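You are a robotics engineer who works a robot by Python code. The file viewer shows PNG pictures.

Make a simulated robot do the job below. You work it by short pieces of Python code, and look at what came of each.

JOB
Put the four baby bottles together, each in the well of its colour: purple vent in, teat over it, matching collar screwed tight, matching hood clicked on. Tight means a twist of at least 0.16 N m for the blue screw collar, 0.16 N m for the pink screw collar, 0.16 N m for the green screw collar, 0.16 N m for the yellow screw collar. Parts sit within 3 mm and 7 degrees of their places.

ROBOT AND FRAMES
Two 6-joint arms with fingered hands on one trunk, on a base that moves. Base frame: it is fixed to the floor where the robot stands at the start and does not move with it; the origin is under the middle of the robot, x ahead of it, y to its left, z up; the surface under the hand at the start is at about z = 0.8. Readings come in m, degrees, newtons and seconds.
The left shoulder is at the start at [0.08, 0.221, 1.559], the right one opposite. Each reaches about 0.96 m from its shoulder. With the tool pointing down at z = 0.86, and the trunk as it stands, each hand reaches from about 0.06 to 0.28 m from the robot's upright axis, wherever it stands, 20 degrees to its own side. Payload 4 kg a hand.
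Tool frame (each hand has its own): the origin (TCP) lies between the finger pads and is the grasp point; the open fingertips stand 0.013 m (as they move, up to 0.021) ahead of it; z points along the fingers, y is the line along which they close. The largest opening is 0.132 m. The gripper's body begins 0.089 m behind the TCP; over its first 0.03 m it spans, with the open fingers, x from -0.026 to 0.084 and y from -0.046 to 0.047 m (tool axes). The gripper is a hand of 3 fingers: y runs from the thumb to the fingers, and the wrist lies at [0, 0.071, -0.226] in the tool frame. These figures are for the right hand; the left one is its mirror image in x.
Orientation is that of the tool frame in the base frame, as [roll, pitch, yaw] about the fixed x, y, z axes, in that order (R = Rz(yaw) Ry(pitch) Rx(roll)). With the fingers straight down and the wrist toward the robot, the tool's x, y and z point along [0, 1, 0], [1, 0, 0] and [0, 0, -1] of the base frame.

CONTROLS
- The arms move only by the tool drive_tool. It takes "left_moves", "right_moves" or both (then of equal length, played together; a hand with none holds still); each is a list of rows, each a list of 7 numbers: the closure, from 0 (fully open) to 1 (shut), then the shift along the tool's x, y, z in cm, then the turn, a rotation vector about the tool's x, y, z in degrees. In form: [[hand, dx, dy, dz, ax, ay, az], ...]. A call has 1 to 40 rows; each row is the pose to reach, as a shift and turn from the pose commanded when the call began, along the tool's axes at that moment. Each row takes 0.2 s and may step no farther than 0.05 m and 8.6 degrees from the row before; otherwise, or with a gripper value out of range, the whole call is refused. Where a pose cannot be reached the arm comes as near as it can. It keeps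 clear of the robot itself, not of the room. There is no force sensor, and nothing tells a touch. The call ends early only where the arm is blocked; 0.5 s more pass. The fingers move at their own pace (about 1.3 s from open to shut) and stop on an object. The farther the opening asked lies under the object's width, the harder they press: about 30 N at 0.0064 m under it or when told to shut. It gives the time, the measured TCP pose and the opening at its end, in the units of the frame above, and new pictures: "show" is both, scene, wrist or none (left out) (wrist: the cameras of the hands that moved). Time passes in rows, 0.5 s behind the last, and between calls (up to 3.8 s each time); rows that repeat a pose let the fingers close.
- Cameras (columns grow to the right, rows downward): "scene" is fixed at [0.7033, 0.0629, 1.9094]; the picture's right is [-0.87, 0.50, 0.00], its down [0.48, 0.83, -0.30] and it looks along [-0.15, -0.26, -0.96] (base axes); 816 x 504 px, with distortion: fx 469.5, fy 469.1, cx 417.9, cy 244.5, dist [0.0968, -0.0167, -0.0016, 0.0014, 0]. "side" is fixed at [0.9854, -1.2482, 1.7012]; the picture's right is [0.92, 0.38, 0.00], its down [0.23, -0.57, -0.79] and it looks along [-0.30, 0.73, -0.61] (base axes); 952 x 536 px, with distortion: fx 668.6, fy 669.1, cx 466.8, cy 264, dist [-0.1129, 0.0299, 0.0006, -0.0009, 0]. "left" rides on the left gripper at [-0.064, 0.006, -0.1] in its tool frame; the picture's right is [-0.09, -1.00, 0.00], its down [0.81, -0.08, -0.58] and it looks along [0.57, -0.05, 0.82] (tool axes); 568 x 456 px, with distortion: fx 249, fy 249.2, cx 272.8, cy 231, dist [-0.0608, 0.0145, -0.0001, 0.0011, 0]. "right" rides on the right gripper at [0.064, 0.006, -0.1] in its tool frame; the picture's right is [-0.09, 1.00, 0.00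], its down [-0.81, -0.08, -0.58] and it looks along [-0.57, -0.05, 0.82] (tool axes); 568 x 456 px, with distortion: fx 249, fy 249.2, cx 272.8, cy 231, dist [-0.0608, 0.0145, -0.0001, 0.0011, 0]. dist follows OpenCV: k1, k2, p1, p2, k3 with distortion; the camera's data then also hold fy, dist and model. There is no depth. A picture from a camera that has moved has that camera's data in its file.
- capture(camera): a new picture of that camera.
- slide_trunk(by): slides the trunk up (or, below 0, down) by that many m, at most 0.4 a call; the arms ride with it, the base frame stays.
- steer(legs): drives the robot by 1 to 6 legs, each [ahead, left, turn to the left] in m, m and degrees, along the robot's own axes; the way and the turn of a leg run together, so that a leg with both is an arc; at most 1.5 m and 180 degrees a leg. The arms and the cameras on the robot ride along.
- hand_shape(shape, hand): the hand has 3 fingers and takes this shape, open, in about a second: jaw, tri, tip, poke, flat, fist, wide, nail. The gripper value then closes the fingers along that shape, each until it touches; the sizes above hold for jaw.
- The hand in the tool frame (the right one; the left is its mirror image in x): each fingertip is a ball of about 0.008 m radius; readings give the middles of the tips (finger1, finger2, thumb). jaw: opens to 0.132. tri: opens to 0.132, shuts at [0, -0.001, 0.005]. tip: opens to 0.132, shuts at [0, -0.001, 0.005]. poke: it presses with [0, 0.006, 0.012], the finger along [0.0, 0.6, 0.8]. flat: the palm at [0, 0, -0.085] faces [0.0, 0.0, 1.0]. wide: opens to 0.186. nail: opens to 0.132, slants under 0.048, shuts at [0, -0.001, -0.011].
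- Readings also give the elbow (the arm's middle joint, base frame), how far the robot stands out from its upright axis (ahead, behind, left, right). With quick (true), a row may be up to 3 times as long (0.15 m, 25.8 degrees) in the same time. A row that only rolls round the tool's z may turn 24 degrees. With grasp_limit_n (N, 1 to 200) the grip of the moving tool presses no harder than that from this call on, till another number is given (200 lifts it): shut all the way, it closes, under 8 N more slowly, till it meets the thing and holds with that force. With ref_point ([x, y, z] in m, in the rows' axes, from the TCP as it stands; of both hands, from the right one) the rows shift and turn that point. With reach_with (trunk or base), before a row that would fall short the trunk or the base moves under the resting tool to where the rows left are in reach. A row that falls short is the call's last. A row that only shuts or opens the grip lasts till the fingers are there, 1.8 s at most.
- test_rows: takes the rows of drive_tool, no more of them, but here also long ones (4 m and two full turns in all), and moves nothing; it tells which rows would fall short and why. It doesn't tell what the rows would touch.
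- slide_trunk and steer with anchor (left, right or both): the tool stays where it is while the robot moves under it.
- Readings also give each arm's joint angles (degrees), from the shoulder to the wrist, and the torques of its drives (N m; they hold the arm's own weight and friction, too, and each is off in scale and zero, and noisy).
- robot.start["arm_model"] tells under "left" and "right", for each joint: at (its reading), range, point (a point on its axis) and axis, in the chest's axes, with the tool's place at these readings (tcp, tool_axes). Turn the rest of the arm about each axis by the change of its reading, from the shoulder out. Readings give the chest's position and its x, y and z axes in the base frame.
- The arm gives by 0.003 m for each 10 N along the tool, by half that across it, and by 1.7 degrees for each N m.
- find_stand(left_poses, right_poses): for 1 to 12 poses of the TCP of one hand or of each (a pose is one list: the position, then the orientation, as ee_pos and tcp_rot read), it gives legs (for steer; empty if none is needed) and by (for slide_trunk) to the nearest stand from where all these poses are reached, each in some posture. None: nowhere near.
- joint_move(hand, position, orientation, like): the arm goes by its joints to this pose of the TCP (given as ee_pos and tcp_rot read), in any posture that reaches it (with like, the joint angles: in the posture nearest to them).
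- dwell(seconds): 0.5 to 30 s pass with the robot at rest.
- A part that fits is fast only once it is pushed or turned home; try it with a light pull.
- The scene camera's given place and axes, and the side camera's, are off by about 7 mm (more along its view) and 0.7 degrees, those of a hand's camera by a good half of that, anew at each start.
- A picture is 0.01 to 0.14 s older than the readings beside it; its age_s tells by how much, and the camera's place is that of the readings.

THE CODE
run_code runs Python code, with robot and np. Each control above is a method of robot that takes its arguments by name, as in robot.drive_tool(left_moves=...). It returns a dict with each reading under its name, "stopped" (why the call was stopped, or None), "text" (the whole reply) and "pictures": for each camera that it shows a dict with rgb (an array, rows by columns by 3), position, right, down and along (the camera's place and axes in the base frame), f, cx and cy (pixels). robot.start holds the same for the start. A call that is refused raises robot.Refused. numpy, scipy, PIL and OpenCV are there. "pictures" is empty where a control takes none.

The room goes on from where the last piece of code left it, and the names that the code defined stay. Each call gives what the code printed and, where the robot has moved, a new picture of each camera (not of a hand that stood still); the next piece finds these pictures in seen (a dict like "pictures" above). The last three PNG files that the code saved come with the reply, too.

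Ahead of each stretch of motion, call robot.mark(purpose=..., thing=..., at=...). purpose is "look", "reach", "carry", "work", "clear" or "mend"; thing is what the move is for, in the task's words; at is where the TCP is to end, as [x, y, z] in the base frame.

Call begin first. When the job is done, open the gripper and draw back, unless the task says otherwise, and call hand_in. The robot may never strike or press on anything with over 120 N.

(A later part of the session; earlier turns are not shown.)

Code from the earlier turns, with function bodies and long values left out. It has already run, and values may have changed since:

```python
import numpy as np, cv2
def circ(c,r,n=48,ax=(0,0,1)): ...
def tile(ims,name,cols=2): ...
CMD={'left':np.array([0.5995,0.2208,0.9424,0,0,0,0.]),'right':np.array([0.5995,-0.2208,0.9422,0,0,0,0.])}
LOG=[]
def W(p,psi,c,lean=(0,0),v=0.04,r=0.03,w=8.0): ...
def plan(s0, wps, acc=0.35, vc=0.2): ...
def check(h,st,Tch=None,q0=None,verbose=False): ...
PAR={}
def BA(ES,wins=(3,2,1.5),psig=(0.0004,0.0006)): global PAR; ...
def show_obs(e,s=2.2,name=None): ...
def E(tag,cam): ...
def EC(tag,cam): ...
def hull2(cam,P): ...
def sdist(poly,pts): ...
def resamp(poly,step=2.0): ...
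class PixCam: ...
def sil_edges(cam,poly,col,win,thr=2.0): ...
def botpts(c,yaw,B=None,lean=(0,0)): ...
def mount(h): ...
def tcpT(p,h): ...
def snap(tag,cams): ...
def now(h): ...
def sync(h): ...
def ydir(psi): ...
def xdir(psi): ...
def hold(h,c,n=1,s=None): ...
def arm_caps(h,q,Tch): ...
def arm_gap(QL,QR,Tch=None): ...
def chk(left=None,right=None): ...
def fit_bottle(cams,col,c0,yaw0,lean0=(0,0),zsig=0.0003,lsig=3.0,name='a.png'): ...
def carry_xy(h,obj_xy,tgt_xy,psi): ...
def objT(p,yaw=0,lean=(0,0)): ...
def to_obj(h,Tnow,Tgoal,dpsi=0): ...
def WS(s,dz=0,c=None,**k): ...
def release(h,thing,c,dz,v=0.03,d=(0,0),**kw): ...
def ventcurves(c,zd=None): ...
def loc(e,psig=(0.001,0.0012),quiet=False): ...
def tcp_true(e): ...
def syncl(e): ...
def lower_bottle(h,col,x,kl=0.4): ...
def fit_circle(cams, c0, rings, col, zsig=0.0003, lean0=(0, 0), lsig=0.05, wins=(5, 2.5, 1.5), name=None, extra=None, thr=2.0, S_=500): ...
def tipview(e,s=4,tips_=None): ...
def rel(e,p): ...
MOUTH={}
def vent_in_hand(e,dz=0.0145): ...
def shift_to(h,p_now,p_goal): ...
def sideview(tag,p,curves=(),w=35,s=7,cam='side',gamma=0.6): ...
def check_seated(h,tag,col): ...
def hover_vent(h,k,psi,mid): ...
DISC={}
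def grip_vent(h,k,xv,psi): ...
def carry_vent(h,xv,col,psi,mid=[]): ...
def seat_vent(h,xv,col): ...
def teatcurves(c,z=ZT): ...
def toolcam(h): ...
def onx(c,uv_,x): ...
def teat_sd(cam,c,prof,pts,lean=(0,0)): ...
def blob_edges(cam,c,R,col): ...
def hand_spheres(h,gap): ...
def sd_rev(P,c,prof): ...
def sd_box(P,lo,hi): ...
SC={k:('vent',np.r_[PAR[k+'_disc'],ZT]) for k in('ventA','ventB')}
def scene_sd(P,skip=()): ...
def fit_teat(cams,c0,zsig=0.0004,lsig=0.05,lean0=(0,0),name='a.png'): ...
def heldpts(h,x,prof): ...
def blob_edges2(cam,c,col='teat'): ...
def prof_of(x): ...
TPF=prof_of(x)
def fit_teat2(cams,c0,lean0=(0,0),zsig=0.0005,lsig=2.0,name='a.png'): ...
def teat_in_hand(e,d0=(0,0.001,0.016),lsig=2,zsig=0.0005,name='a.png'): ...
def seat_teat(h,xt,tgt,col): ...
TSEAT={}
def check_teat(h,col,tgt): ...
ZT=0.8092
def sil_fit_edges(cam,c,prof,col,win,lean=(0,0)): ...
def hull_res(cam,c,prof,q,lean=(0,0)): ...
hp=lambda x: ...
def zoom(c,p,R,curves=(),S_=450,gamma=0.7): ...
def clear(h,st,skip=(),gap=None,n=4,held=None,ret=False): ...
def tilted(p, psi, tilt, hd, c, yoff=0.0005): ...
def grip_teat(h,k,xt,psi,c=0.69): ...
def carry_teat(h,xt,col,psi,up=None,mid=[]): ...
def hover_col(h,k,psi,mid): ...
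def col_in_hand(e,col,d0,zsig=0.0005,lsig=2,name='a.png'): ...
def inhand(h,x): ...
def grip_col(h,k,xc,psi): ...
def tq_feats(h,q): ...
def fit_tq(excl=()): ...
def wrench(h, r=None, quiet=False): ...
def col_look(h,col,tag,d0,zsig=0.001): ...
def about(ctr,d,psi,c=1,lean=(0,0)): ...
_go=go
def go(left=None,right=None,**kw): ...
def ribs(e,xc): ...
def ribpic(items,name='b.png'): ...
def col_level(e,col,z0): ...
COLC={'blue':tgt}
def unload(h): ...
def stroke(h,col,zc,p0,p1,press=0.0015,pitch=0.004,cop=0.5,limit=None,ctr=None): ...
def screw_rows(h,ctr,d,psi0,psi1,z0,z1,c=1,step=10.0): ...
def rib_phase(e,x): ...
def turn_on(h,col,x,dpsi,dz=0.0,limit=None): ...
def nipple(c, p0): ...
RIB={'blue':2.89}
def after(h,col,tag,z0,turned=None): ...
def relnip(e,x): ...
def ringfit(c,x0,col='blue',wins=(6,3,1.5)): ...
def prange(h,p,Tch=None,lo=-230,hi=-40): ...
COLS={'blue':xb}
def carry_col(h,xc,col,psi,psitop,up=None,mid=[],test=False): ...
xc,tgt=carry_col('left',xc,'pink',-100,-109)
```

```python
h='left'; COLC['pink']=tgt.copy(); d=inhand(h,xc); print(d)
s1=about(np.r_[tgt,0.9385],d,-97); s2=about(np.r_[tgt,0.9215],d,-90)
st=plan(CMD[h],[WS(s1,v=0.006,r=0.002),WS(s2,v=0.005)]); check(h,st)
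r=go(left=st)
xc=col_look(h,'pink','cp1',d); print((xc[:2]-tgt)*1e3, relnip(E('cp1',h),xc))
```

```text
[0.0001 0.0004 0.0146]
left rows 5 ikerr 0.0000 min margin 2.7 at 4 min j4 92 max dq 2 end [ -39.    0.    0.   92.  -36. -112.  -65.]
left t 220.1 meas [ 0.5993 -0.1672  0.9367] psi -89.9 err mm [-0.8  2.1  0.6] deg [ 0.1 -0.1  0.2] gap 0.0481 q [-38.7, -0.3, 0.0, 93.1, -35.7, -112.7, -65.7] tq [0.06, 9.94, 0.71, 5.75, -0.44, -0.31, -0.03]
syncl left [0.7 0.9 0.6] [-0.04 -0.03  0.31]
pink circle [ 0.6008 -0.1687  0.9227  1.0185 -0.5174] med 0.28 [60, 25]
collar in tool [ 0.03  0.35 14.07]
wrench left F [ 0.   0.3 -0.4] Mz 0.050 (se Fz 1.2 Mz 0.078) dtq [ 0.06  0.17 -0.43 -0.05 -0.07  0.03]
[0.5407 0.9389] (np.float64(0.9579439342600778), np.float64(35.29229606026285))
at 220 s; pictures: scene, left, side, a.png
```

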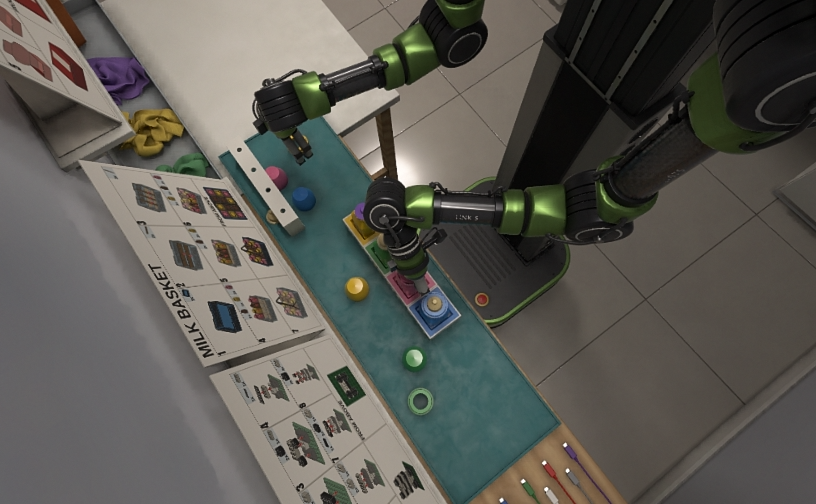

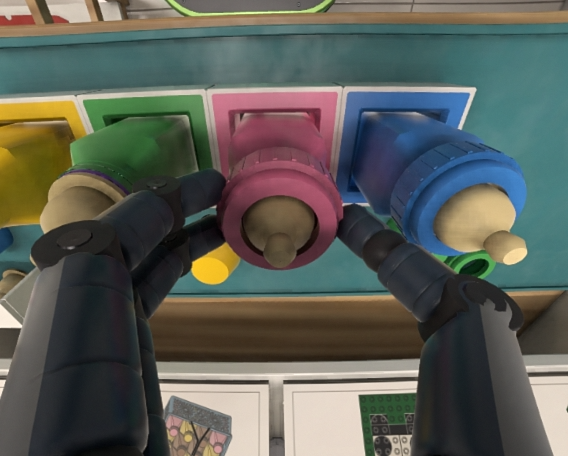

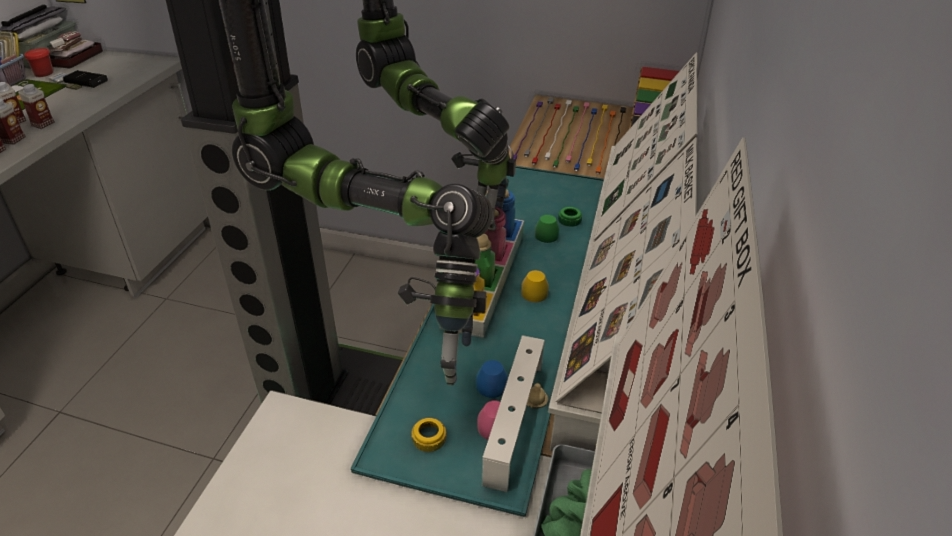

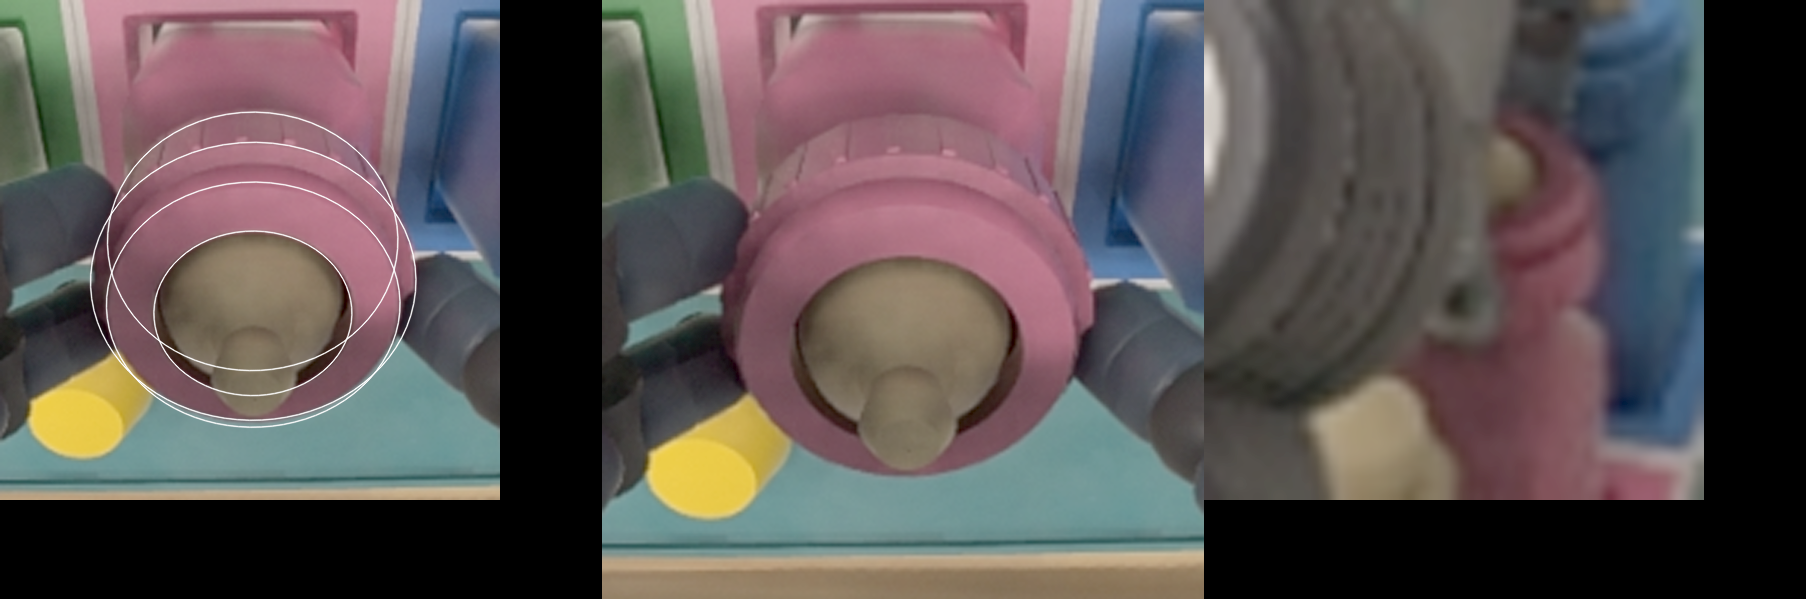

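```python
def first_turn(h,col,xc,p1,z0=0.9175,ctr=None):
    d=inhand(h,xc); ctr=COLC[col] if ctr is None else ctr; p0=CMD[h][3]
    dn=np.array([about(np.r_[ctr,z],d,p0) for z in np.linspace(xc[2],z0,3)[1:]])
    tn=screw_rows(h,ctr,d,p0,p1,z0,z0-0.004*abs(p1-p0)/360,step=11)
    st=np.r_[dn,tn]; chk(**{h:st}); clear(h,st,gap=0.05,skip=('teat_'+col,'tray',col+'bot'),n=4)
    robot.mark(purpose='work',thing=col+' screw collar',at=st[-1][:3].tolist())
    return go(**{h:st})
COLC['pink']=np.array([0.6005,-0.1693])
RIB['pink']=rib_phase(E('cp1',h),xc)[0]; print(RIB)
r=first_turn(h,'pink',xc,-192)
x=after(h,'pink','cp2',0.918,turned=102); print(relnip(E('cp2',h),x))
```

```text
{'blue': np.float64(2.088188034643025), 'pink': np.float64(9.848553518951519)}
left rows 12 ikerr 0.0000 min margin 3.1 at 0 min j4 91 max dq 16 end [ -32.  -15.    0.  106.  -11.  -52. -163.]
arm gap 0.134 at 2
clear left [('ventC', 4.9, 'tip', 1.0), ('col_blue', 12.0, 'tip', 1.0), ('teat_blue', 18.9, 'mid', 1.0), ('teat_green', 19.6, 'tip', 2.5)]
left t 223.1 meas [ 0.6007 -0.1688  0.9325] psi -191.8 err mm [-0.1  0.5  2.1] deg [ 0.2   0.09 -0.53] gap 0.0485 q [-32.3, -15.7, 0.0, 107.0, -12.1, -52.5, -161.5] tq [1.18, 2.99, 0.86, 4.78, -0.49, 0.26, -0.33]
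syncl left [ 0.3 -0.5  0.9] [ 0.46  0.12 -0.38]
collar [ 0.6009 -0.1688  0.9185] in tool [-0.91  0.53 12.76] rib 0.0 (0.13) slip mod 15: 2.2
wrench left F [ 1.9  1.2 -6.2] Mz -0.143 (se Fz 1.5 Mz 0.092) dtq [ 0.41 -1.41 -2.42 -0.35 -0.21 -0.27]
(np.float64(0.9578032480216134), np.float64(39.2660296516435))
at 223 s; pictures: scene, left, side, a.png
```

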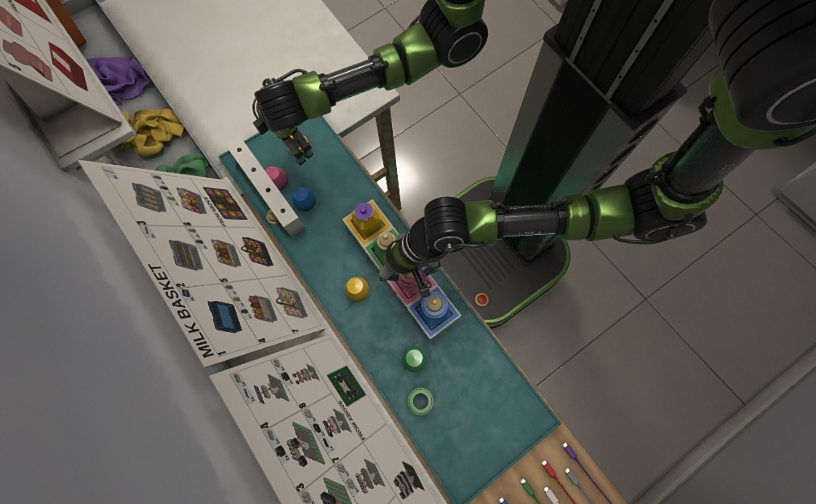

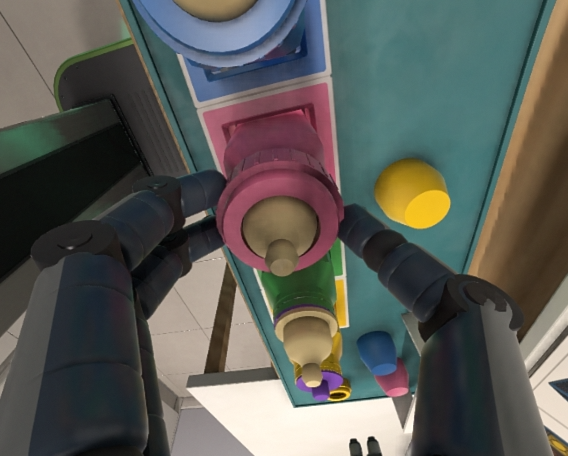

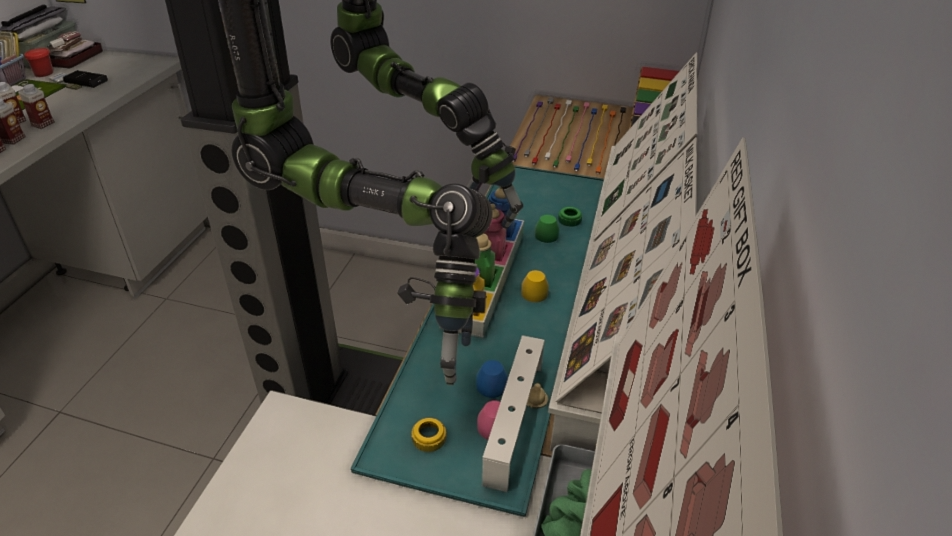

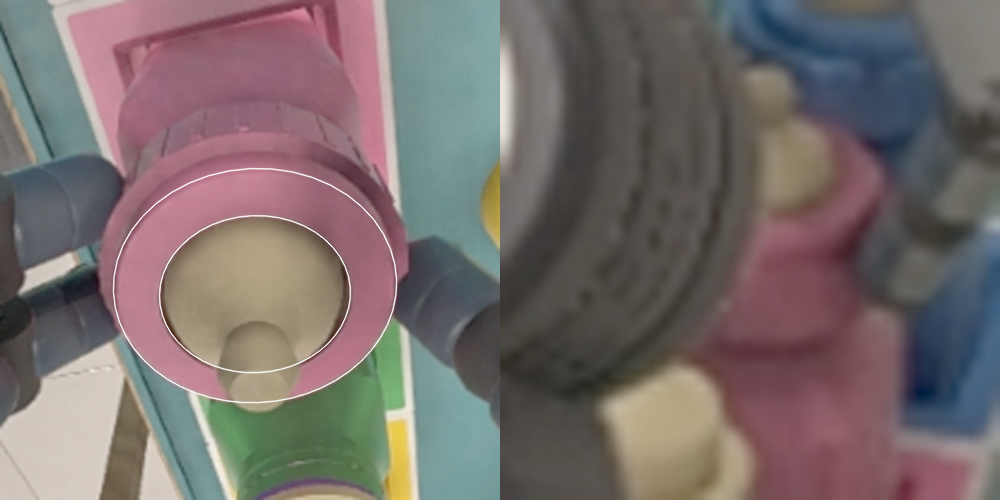

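```python
unload(h); print(CMD[h])
for cop in(0.5,0.52,0.54):
    for p0 in(-90,-94):
        st=screw_rows(h,COLC['pink'],np.array([0,0.0005,0.0143]),-192,p0,0.918,0.918,c=cop,step=8)
        print(cop,p0,clear(h,st,skip=('teat_pink','tray','ventC','pinkbot'),ret=True))
```

```text
[   0.6011   -0.1698    0.9294 -191.5373    0.1241   -0.3831    1.    ]
0.5 -90 [('col_blue', 7.1, 'tip', 12.0), ('teat_blue', 14.0, 'tip', 12.0), ('teat_green', 15.1, 'tip', 11.0), ('bluebot', 15.3, 'tip', 12.0)]
0.5 -94 [('col_blue', 7.9, 'tip', 12.0), ('teat_green', 15.1, 'tip', 11.5), ('teat_blue', 15.2, 'tip', 12.0), ('bluebot', 16.2, 'tip', 12.0)]
0.52 -90 [('col_blue', 8.0, 'tip', 12.0), ('teat_blue', 14.8, 'tip', 12.0), ('teat_green', 15.9, 'tip', 11.0), ('bluebot', 16.2, 'tip', 12.0)]
0.52 -94 [('col_blue', 8.7, 'tip', 12.0), ('teat_green', 15.9, 'tip', 11.5), ('teat_blue', 16.0, 'tip', 12.0), ('bluebot', 17.0, 'tip', 12.0)]
0.54 -90 [('col_blue', 8.8, 'tip', 12.0), ('teat_blue', 15.6, 'tip', 12.0), ('teat_green', 16.8, 'tip', 11.0), ('bluebot', 17.1, 'tip', 12.0)]
0.54 -94 [('col_blue', 9.6, 'tip', 12.0), ('teat_green', 16.8, 'tip', 11.5), ('teat_blue', 16.8, 'tip', 12.0), ('bluebot', 17.9, 'tip', 12.0)]
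at 223 s; pictures: none, as the robot has not moved
```

```python
def strokes(h,col,zc,p0,p1s,press=0.0012,pitch=0.004,cop=0.52,limit=None):
    ctr=COLC[col]; d=np.array([0,0.0005,0.0143]); cur=CMD[h].copy(); out=[]
    for p1 in p1s:
        s=hold(h,cop,1,cur)[0]
        up=screw_rows(h,ctr,d,s[3],p0,zc,zc,c=cop,step=16.5); cl=up[-1].copy(); cl[6]=1
        dz=pitch*abs(p1-p0)/360
        tn=screw_rows(h,ctr,d,p0,p1,zc,zc-dz,step=11); tn[:,2]-=press*np.minimum(1,np.arange(1,len(tn)+1)/2)
        out+=[[s],up,[cl],tn]; cur=tn[-1]; zc-=dz
    st=np.concatenate(out); print(len(st),'rows'); cl=clear(h,st,gap=0.05,skip=('teat_'+col,'tray',col+'bot',{'blue':'ventD','pink':'ventC','green':'ventB','yellow':'ventA'}[col]),n=3,ret=True); print(cl); assert cl[0][1]>3
    kw={} if limit is None else dict(grasp_limit_n=limit)
    robot.mark(purpose='work',thing=col+' screw collar',at=st[-1][:3].tolist())
    return go(**{h:st},**kw)
COLC['pink']=np.array([0.6006,-0.1692])
r=strokes(h,'pink',0.9185,-90,[-192,-192])
x=after(h,'pink','cp3',0.9163,turned=204); print(relnip(E('cp3',h),x))
```

```text
38 rows
[('col_blue', 7.5, 'tip', 26.0), ('teat_blue', 14.5, 'tip', 26.0), ('teat_green', 15.7, 'tip', 25.5)]
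left t 235.0 meas [ 0.601  -0.1683  0.9305] psi -192.3 err mm [-0.1  1.   1.2] deg [-0.3   0.2  -0.04] gap 0.048 q [-31.8, -15.7, 0.0, 106.8, -11.1, -52.3, -162.9] tq [0.55, 3.1, 1.35, 6.57, -0.42, 0.06, -0.31]
syncl left [0.2 0.2 0.8] [-0.23  0.1  -0.12]
collar [ 0.6008 -0.1679  0.9173] in tool [-1.03  0.67 12.85] rib 5.9 (0.14) slip mod 15: -0.1
wrench left F [-0.8  1.8 -0.6] Mz -0.141 (se Fz 1.5 Mz 0.093) dtq [-0.22 -1.43 -0.66 -0.28 -0.41 -0.25]
(np.float64(0.9585791287473315), np.float64(41.32510137626744))
at 235 s; pictures: scene, side, a.png
```

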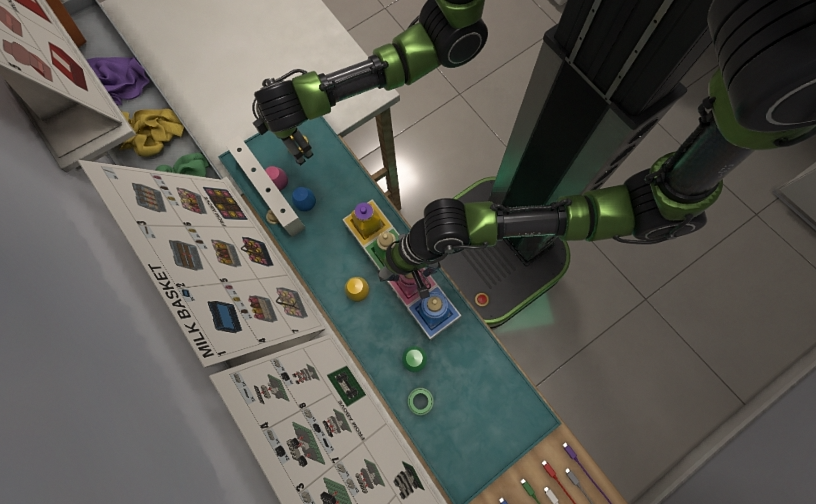

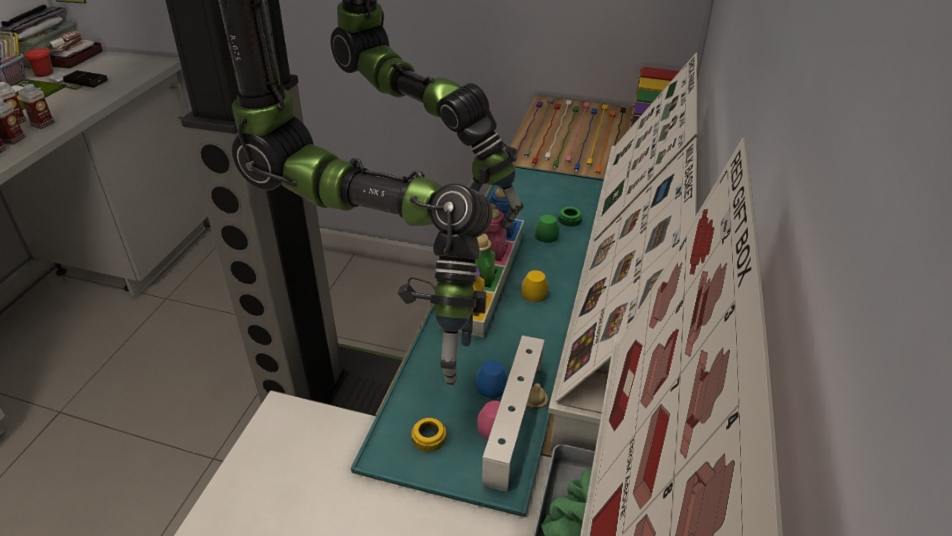

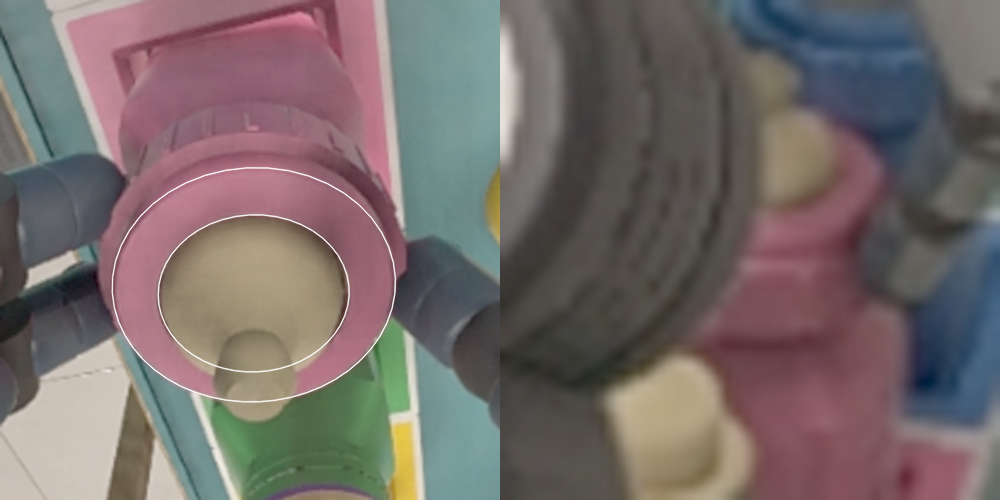

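```python
COLC['pink']=np.array([0.6005,-0.1693])
r=strokes(h,'pink',0.9168,-90,[-192,-192])
x=after(h,'pink','cp4',0.915,turned=204); print(relnip(E('cp4',h),x))
```

```text
38 rows
[('col_blue', 6.7, 'tip', 26.0), ('teat_blue', 14.0, 'tip', 26.0), ('teat_green', 14.8, 'tip', 25.5)]
left t 246.5 meas [ 0.6014 -0.1692  0.928 ] psi -192.2 err mm [0.4 0.2 0.4] deg [-0.2  -0.17  0.14] gap 0.0481 q [-31.6, -15.4, 0.0, 106.2, -10.7, -52.0, -162.7] tq [1.66, 4.66, 0.31, 5.67, -0.55, 0.47, -0.42]
syncl left [ 0.5 -0.3 -0.5] [ 0.05 -0.29  0.17]
collar [ 0.6006 -0.1691  0.9142] in tool [-0.53  0.97 12.87] rib 4.0 (0.21) slip mod 15: 7.1
wrench left F [ 2.2  1.2 -4.1] Mz -0.231 (se Fz 1.5 Mz 0.093) dtq [ 0.89  0.04 -1.56 -0.39 -0.01 -0.35]
(np.float64(0.9583025309473677), np.float64(44.07464288175844))
at 246 s; pictures: scene, side, a.png
```

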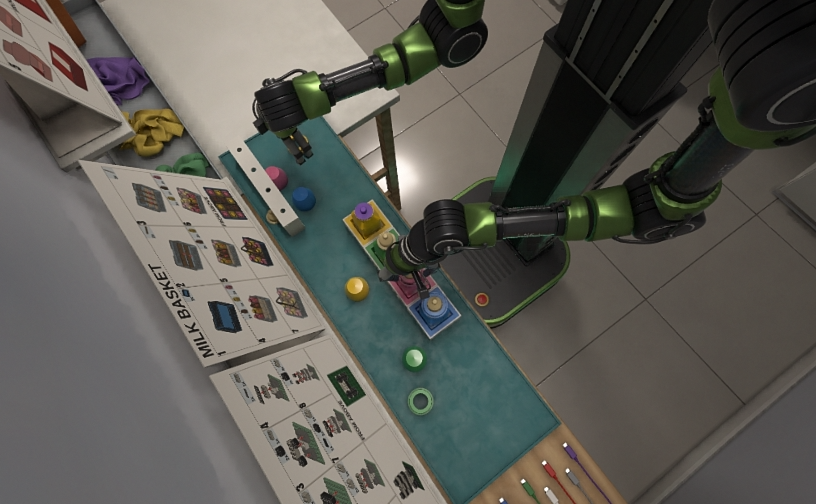

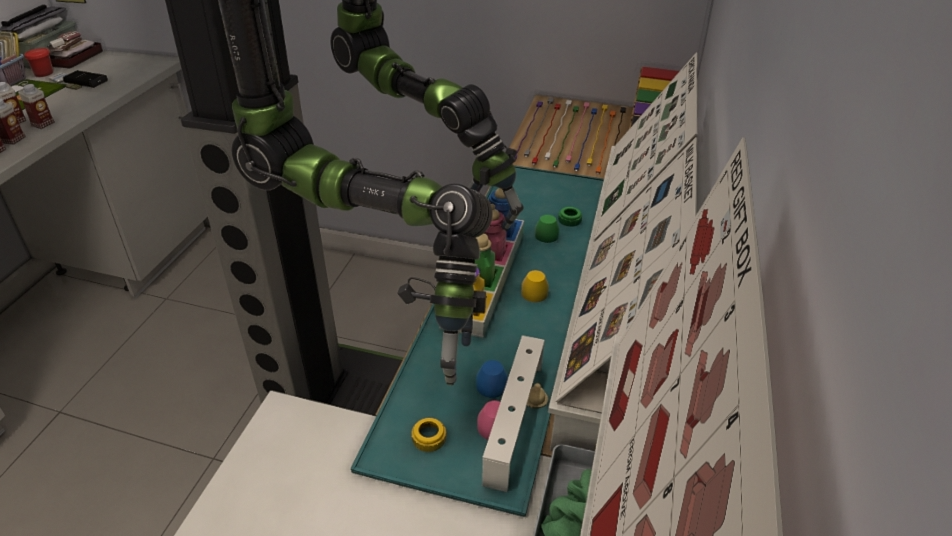

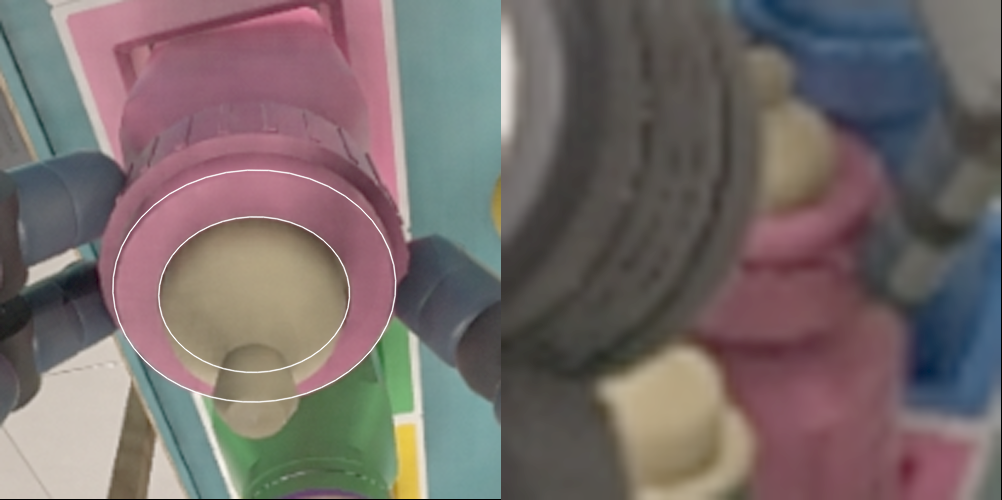

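```python
unload(h)
r=strokes(h,'pink',0.9143,-90,[-182],limit=15,press=0.0008); print(r['left_fingertips'])
x=after(h,'pink','cp5',0.9133,turned=92); print(relnip(E('cp5',h),x))
```

```text
18 rows
[('col_blue', 6.1, 'tip', 7.0), ('teat_blue', 13.4, 'tip', 7.0), ('teat_green', 14.2, 'tip', 6.5)]
left t 252.8 meas [ 0.6001 -0.1635  0.9279] psi -180.8 err mm [-0.9  5.8  1.1] deg [ 1.2   0.4  -0.21] gap 0.0468 q [-34.3, -15.2, 0.0, 106.0, -21.5, -55.9, -146.1] tq [-3.01, 5.74, 0.32, 7.0, 1.25, 1.13, 0.0]
[[-0.0119, 0.0284, 0.005], [0.0121, 0.0325, 0.0054], [-0.0006, -0.0319, 0.0041]]
syncl left [-0.6  4.4  0.5] [ 1.27  0.34 -0.2 ]
collar [ 0.6005 -0.1721  0.9124] in tool [ 7.27 -0.09 14.78] rib 4.8 (0.45) slip mod 15: 2.8
wrench left F [-2.1 -6.3 -1.2] Mz -0.704 (se Fz 1.4 Mz 0.088) dtq [-3.73  0.96 -0.12  1.48  0.73  0.06]
(np.float64(0.9578098081180366), np.float64(45.3620277974508))
at 253 s; pictures: scene, left, side, a.png
```

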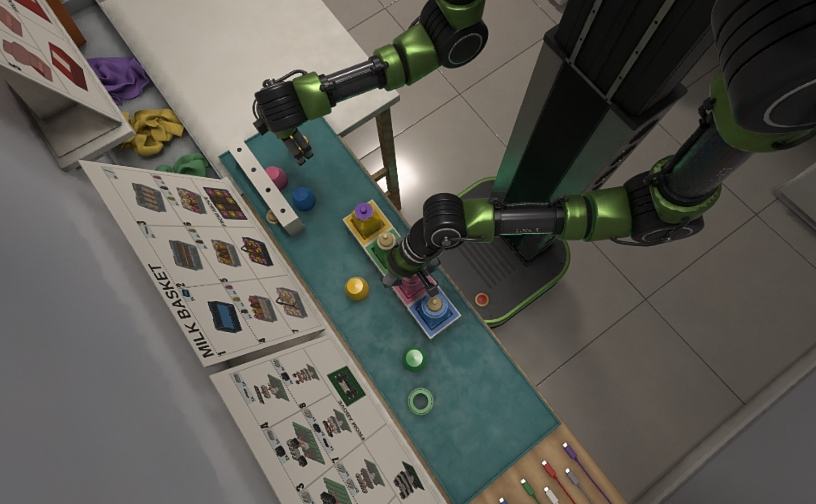

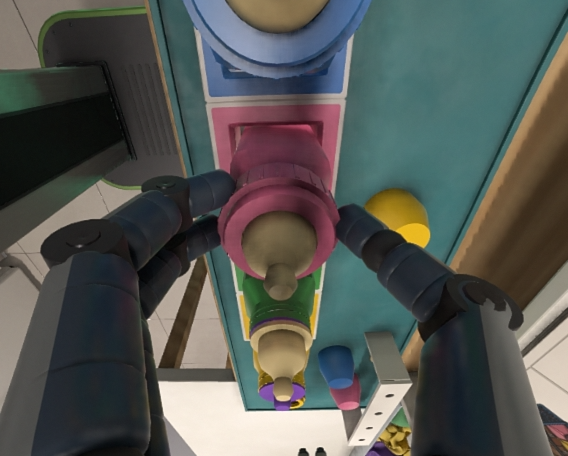

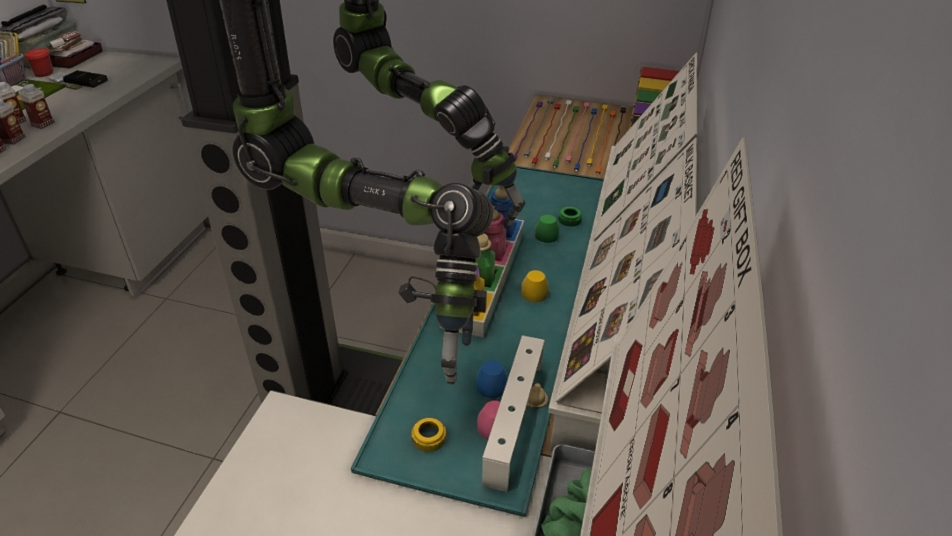

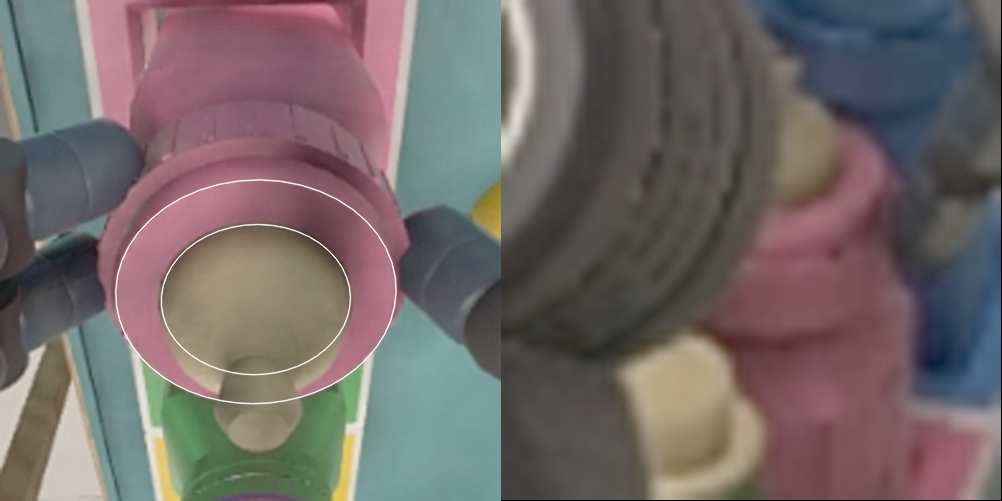

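```python
CMD['left']=LOG[-1][1]['left'].copy(); print(CMD['left'])
SC['col_pink']=('col',np.r_[0.6005,-0.170,0.913])
s=hold('left',0.47)[0]; top=s.copy(); top[2]+=0.058
st=np.r_[[s],plan(s,[WS(top,v=0.03)])]
clear('left',st,skip=('tray',),n=5)
g=np.r_[PAR['gcol'],ZT+0.0148]
for psi in(-75,-85,-95,-105):
    st2=plan(top,[W([0.64,-0.13,1.012],-160,0.47,r=0.04),W(g+[-0.01,-0.02,0.15],psi,0.47,r=0.05),W(g+[0,0,0.09],psi,0.47,r=0.04),W(g+[0,0,0.03],psi,0.47,v=0.016)])
    full=np.r_[st2,[np.r_[g,psi,0,0,0.47]]]
    check('left',full); print(psi,clear('left',full,skip=('gcol','tray'),ret=True,n=6))
```

```text
[   0.601    -0.1693    0.9268 -182.        0.        0.        1.    ]
clear left [('col_pink', 7.7, 'tip', 0.0), ('pinkbot', 13.8, 'tip', 0.0), ('ventC', 15.1, 'tip', 0.5), ('teat_pink', 15.4, 'tip', 0.5), ('col_blue', 44.1, 'tip', 0.0)]
left rows 21 ikerr 0.0000 min margin 13.7 at 13 min j4 49 max dq 10 end [ -2.  18.   0.  49. -40. -80. -67.]
-75 [('ghood', 10.7, 'tip', 20.0), ('teat_pink', 25.7, 'tip', 1.5), ('board', 32.7, 'mid', 18.0), ('ledge', 34.7, 'mid', 19.0), ('teat_blue', 36.9, 'tip', 6.0), ('col_pink', 42.8, 'tip', 0.0)]
left rows 20 ikerr 0.0000 min margin 19.4 at 12 min j4 53 max dq 9 end [ -2.  16.   0.  53. -42. -75. -75.]
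-85 [('ghood', 5.5, 'tip', 19.0), ('teat_pink', 25.7, 'tip', 1.5), ('teat_blue', 35.4, 'tip', 6.0), ('board', 40.3, 'mid', 17.0), ('ledge', 41.3, 'palm', 19.0), ('col_pink', 42.7, 'tip', 0.0)]
left rows 19 ikerr 0.0000 min margin 22.6 at 0 min j4 57 max dq 9 end [ -2.  13.   0.  57. -43. -69. -83.]
-95 [('ghood', 2.8, 'tip', 18.0), ('teat_pink', 25.7, 'tip', 1.5), ('teat_blue', 34.0, 'tip', 5.5), ('ledge', 36.4, 'palm', 18.0), ('board', 39.3, 'mid', 16.5), ('col_pink', 42.7, 'tip', 0.0)]
left rows 18 ikerr 0.0000 min margin 22.6 at 0 min j4 60 max dq 8 end [ -2.  11.   0.  60. -43. -63. -92.]
-105 [('ghood', 3.4, 'tip', 17.0), ('teat_pink', 25.7, 'tip', 1.5), ('board', 30.9, 'mid', 15.5), ('ledge', 32.2, 'palm', 17.0), ('teat_blue', 33.1, 'tip', 5.0), ('col_pink', 42.7, 'tip', 0.0)]
at 253 s; pictures: none, as the robot has not moved
```

```python
robot.mark(purpose='clear',thing='pink screw collar',at=top[:3].tolist())
r=go(left=st,grasp_limit_n=9)
o=snap('cp_done',['left']); c=loc(o['left']); syncl(o['left']); xb=ringfit(c,np.r_[0.6005,-0.171,0.913],'pink'); print('pink collar',xb); COLS['pink']=xb; SC['col_pink']=('col',xb)
ia=zoom(c,xb+[0,0,0.005],0.045,[circ(xb+[0,0,0.0214],0.0238),circ(xb+[0,0,0.0214],0.0161)],S_=500,gamma=0.6)
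xc=hover_col('left','g',-77,[W([0.64,-0.13,1.012],-160,0.47,r=0.04),W(g+[-0.01,-0.02,0.15],-80,0.47,r=0.05)])
tile([ia]+fit_circle.ims,'a.png',2)
```

```text
left t 255.2 meas [ 0.599  -0.1682  0.9858] psi -182.1 err mm [-2.   1.1  1. ] deg [-0.1   0.2  -0.11] gap 0.0691 q [-34.5, -15.5, 0.0, 115.8, -18.6, -64.4, -151.1] tq [-0.22, 5.09, 1.15, 6.89, -0.26, 0.3, -0.08]
loc cp_done left 549 med 0.19 dpos mm [ 0.63 -0.6  -1.84] [ 0.02 -0.03  0.02]
syncl left [-1.9  0.8 -0.6] [-0.14  0.1  -0.21]
pink collar [ 0.6006 -0.1708  0.9128]
left rows 20 ikerr 0.0000 min margin 16.5 at 13 min j4 60 max dq 7 end [ -2.  15.   0.  60. -40. -84. -73.]
arm gap 0.205 at 0
[('ghood', 9.7, 'tip', 20.0), ('teat_pink', 25.9, 'tip', 1.5), ('board', 34.0, 'mid', 18.0), ('teat_blue', 36.1, 'tip', 6.0)]
left t 259.9 meas [0.7115 0.0684 0.8565] psi -77.1 err mm [-1.   0.8  2.5] deg [-0.1  -0.16  0.27] gap 0.0691 q [-1.9, 13.8, 0.0, 61.9, -39.5, -84.7, -74.3] tq [-0.28, 14.01, 0.52, 6.18, -0.37, -0.17, -0.01]
loc gcol_hover left 138 med 0.32 dpos mm [0.37 0.11 0.53] [-0.03  0.03  0.04]
syncl left [-0.3 -0.2  1.6] [-0.2  -0.14  0.33]
green circle [ 0.7126  0.0672  0.8093 -0.0011  0.0016] med 0.35 [73, 68]
[0.7126 0.0671] [ 0.72  0.26 46.29]
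at 260 s; pictures: scene, left, side, a.png
```

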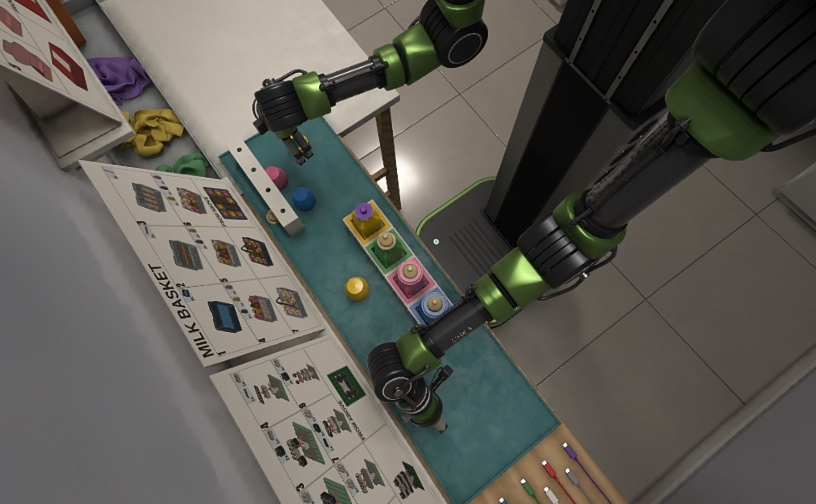

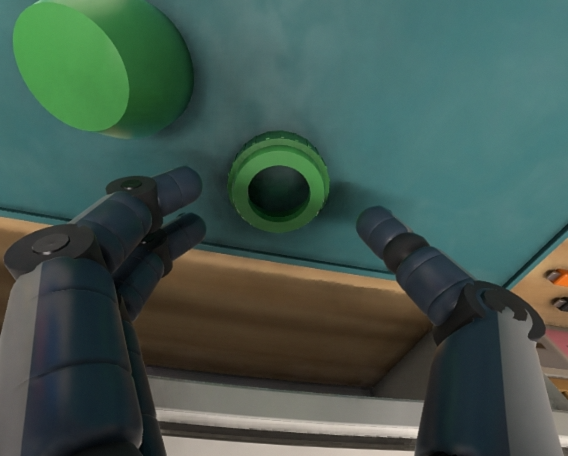

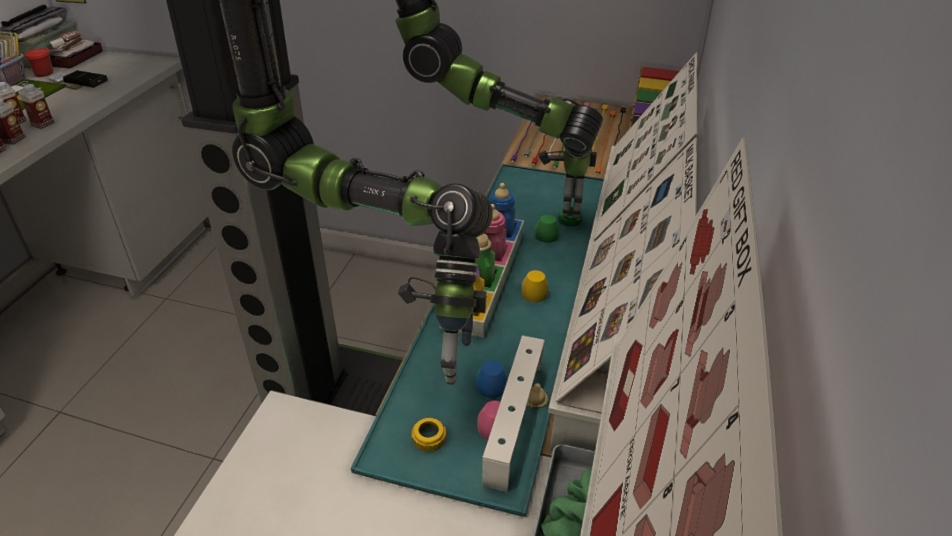

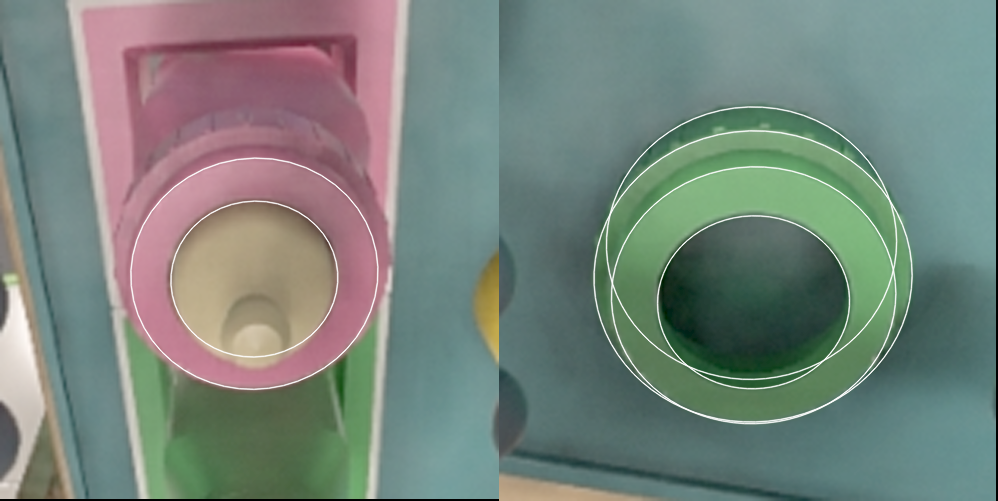

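```python
xc=grip_col('left','g',xc,-77)
print(TSEAT['green'],DISC['green'],MOUTH['green'])
s0=CMD['left']
upg=[WS(s0,0.02,v=0.012,r=0.005),W(s0[:3]+[-0.005,0,0.10],-82,1,v=0.035,r=0.04),W([0.685,-0.05,1.012],-100,1,r=0.06)]
try: carry_col('left',xc,'green',-108,-118,up=upg,test=True)
except AssertionError as e: print('assert',e)
```

```text
left rows 4 ikerr 0.0000 min margin 32.6 at 0 min j4 50 max dq 3 end [ -2.  18.   0.  50. -40. -79. -69.]
clear left [('ghood', 10.8, 'tip', 3.0), ('board', 34.2, 'prox', 2.5), ('ledge', 36.7, 'mid', 0.5), ('wells', 86.5, 'mid', 3.0)]
left t 262.5 meas [0.7124 0.068  0.8237] psi -76.7 err mm [-0.1  0.3 -0.9] deg [ 0.3   0.31 -0.03] gap 0.0482 q [-2.2, 16.7, 0.0, 51.8, -40.4, -79.5, -68.9] tq [-0.55, 14.74, 1.37, 5.69, -0.42, -0.31, -0.02]
[[-0.0119, 0.0333, 0.0053], [0.0119, 0.0313, 0.0049], [0.0001, -0.0317, 0.0032]]
loc gcol_grip left 0 med 0.00 dpos mm [0. 0. 0.] [0. 0. 0.]
syncl left [-0.5 -0.2 -1.8] [0.2  0.36 0.1 ]
green circle [0.7119 0.0666 0.8091 0.6649 0.3534] med 0.42 [73, 72]
collar in tool [-0.3   0.93 13.72]
[ 0.6094 -0.2587  0.929  -0.263   0.1053] [ 0.61   -0.2594  0.9251  1.4019 -0.9464] [ 0.6093 -0.2589  0.9244]
left rows 19 ikerr 0.0000 min margin 5.0 at 18 min j4 53 max dq 9 end [ -49.    7.    0.   88.  -38. -110.  -73.]
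arm gap 0.046 at 18
[('teat_green', 12.9, 'held', 18.0), ('ghood', 16.5, 'tip', 0.0), ('ventB', 21.6, 'held', 18.0), ('greenbot', 22.2, 'held', 18.0)]
at 263 s; pictures: scene, left, side, b.png
```

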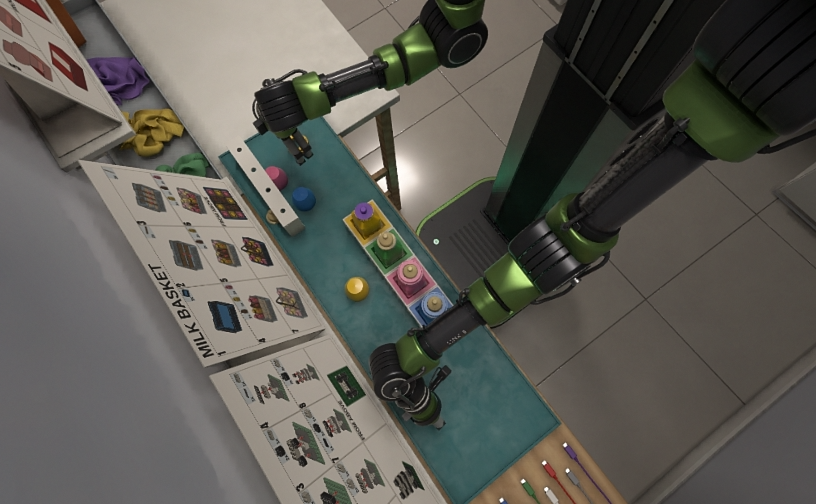

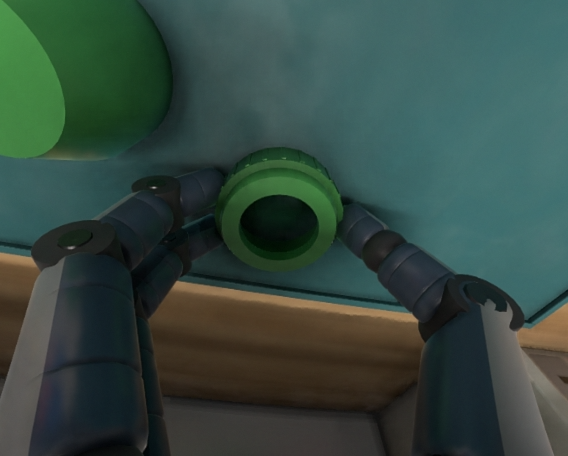

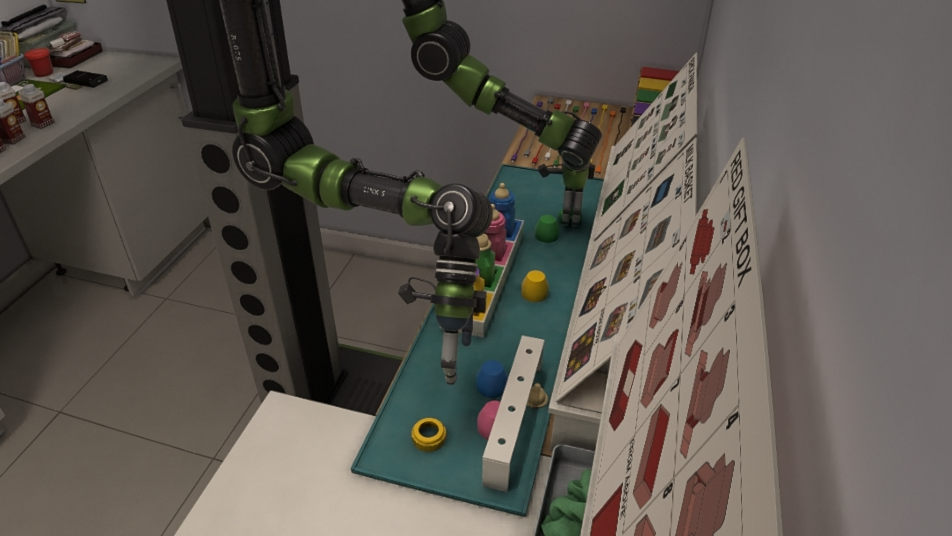

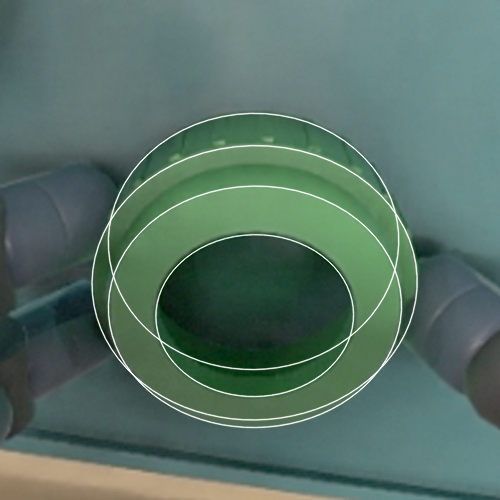

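```python
h='left'; d=inhand(h,xc); tgt=np.array([0.6095,-0.2589])
st=plan(s0,upg+[WS(about(np.r_[tgt,0.985],d,-118),v=0.035,r=0.01),WS(about(np.r_[tgt,0.946],d,-108),v=0.01),WS(about(np.r_[tgt,0.918],d,-98),v=0.01)])
st=np.r_[st,screw_rows(h,tgt,d,-98,-203,0.918,0.913,step=12)]
Q=chk(left=st); print(np.round(arm_gap(Q['left'],Q['right']),3))
t=_go(left=st,test=True)
```

```text
left rows 32 ikerr 0.0000 min margin 3.7 at 21 min j4 53 max dq 16 end [ -43.   -7.    0.   98.  -11.  -52. -162.]
arm gap 0.044 at 20
[0.321 0.321 0.321 0.321 0.32  0.317 0.288 0.256 0.226 0.196 0.166 0.137 0.105 0.076 0.059 0.053 0.05  0.047 0.046 0.045 0.044 0.045 0.045 0.049 0.055 0.063
 0.073 0.084 0.097 0.11  0.124 0.137]
every row is in reach
left fingertips at the last pose, as now bent (base frame): [[0.585, -0.234, 0.924], [0.577, -0.257, 0.924], [0.64, -0.271, 0.926]]
at 263 s; pictures: scene, side
```

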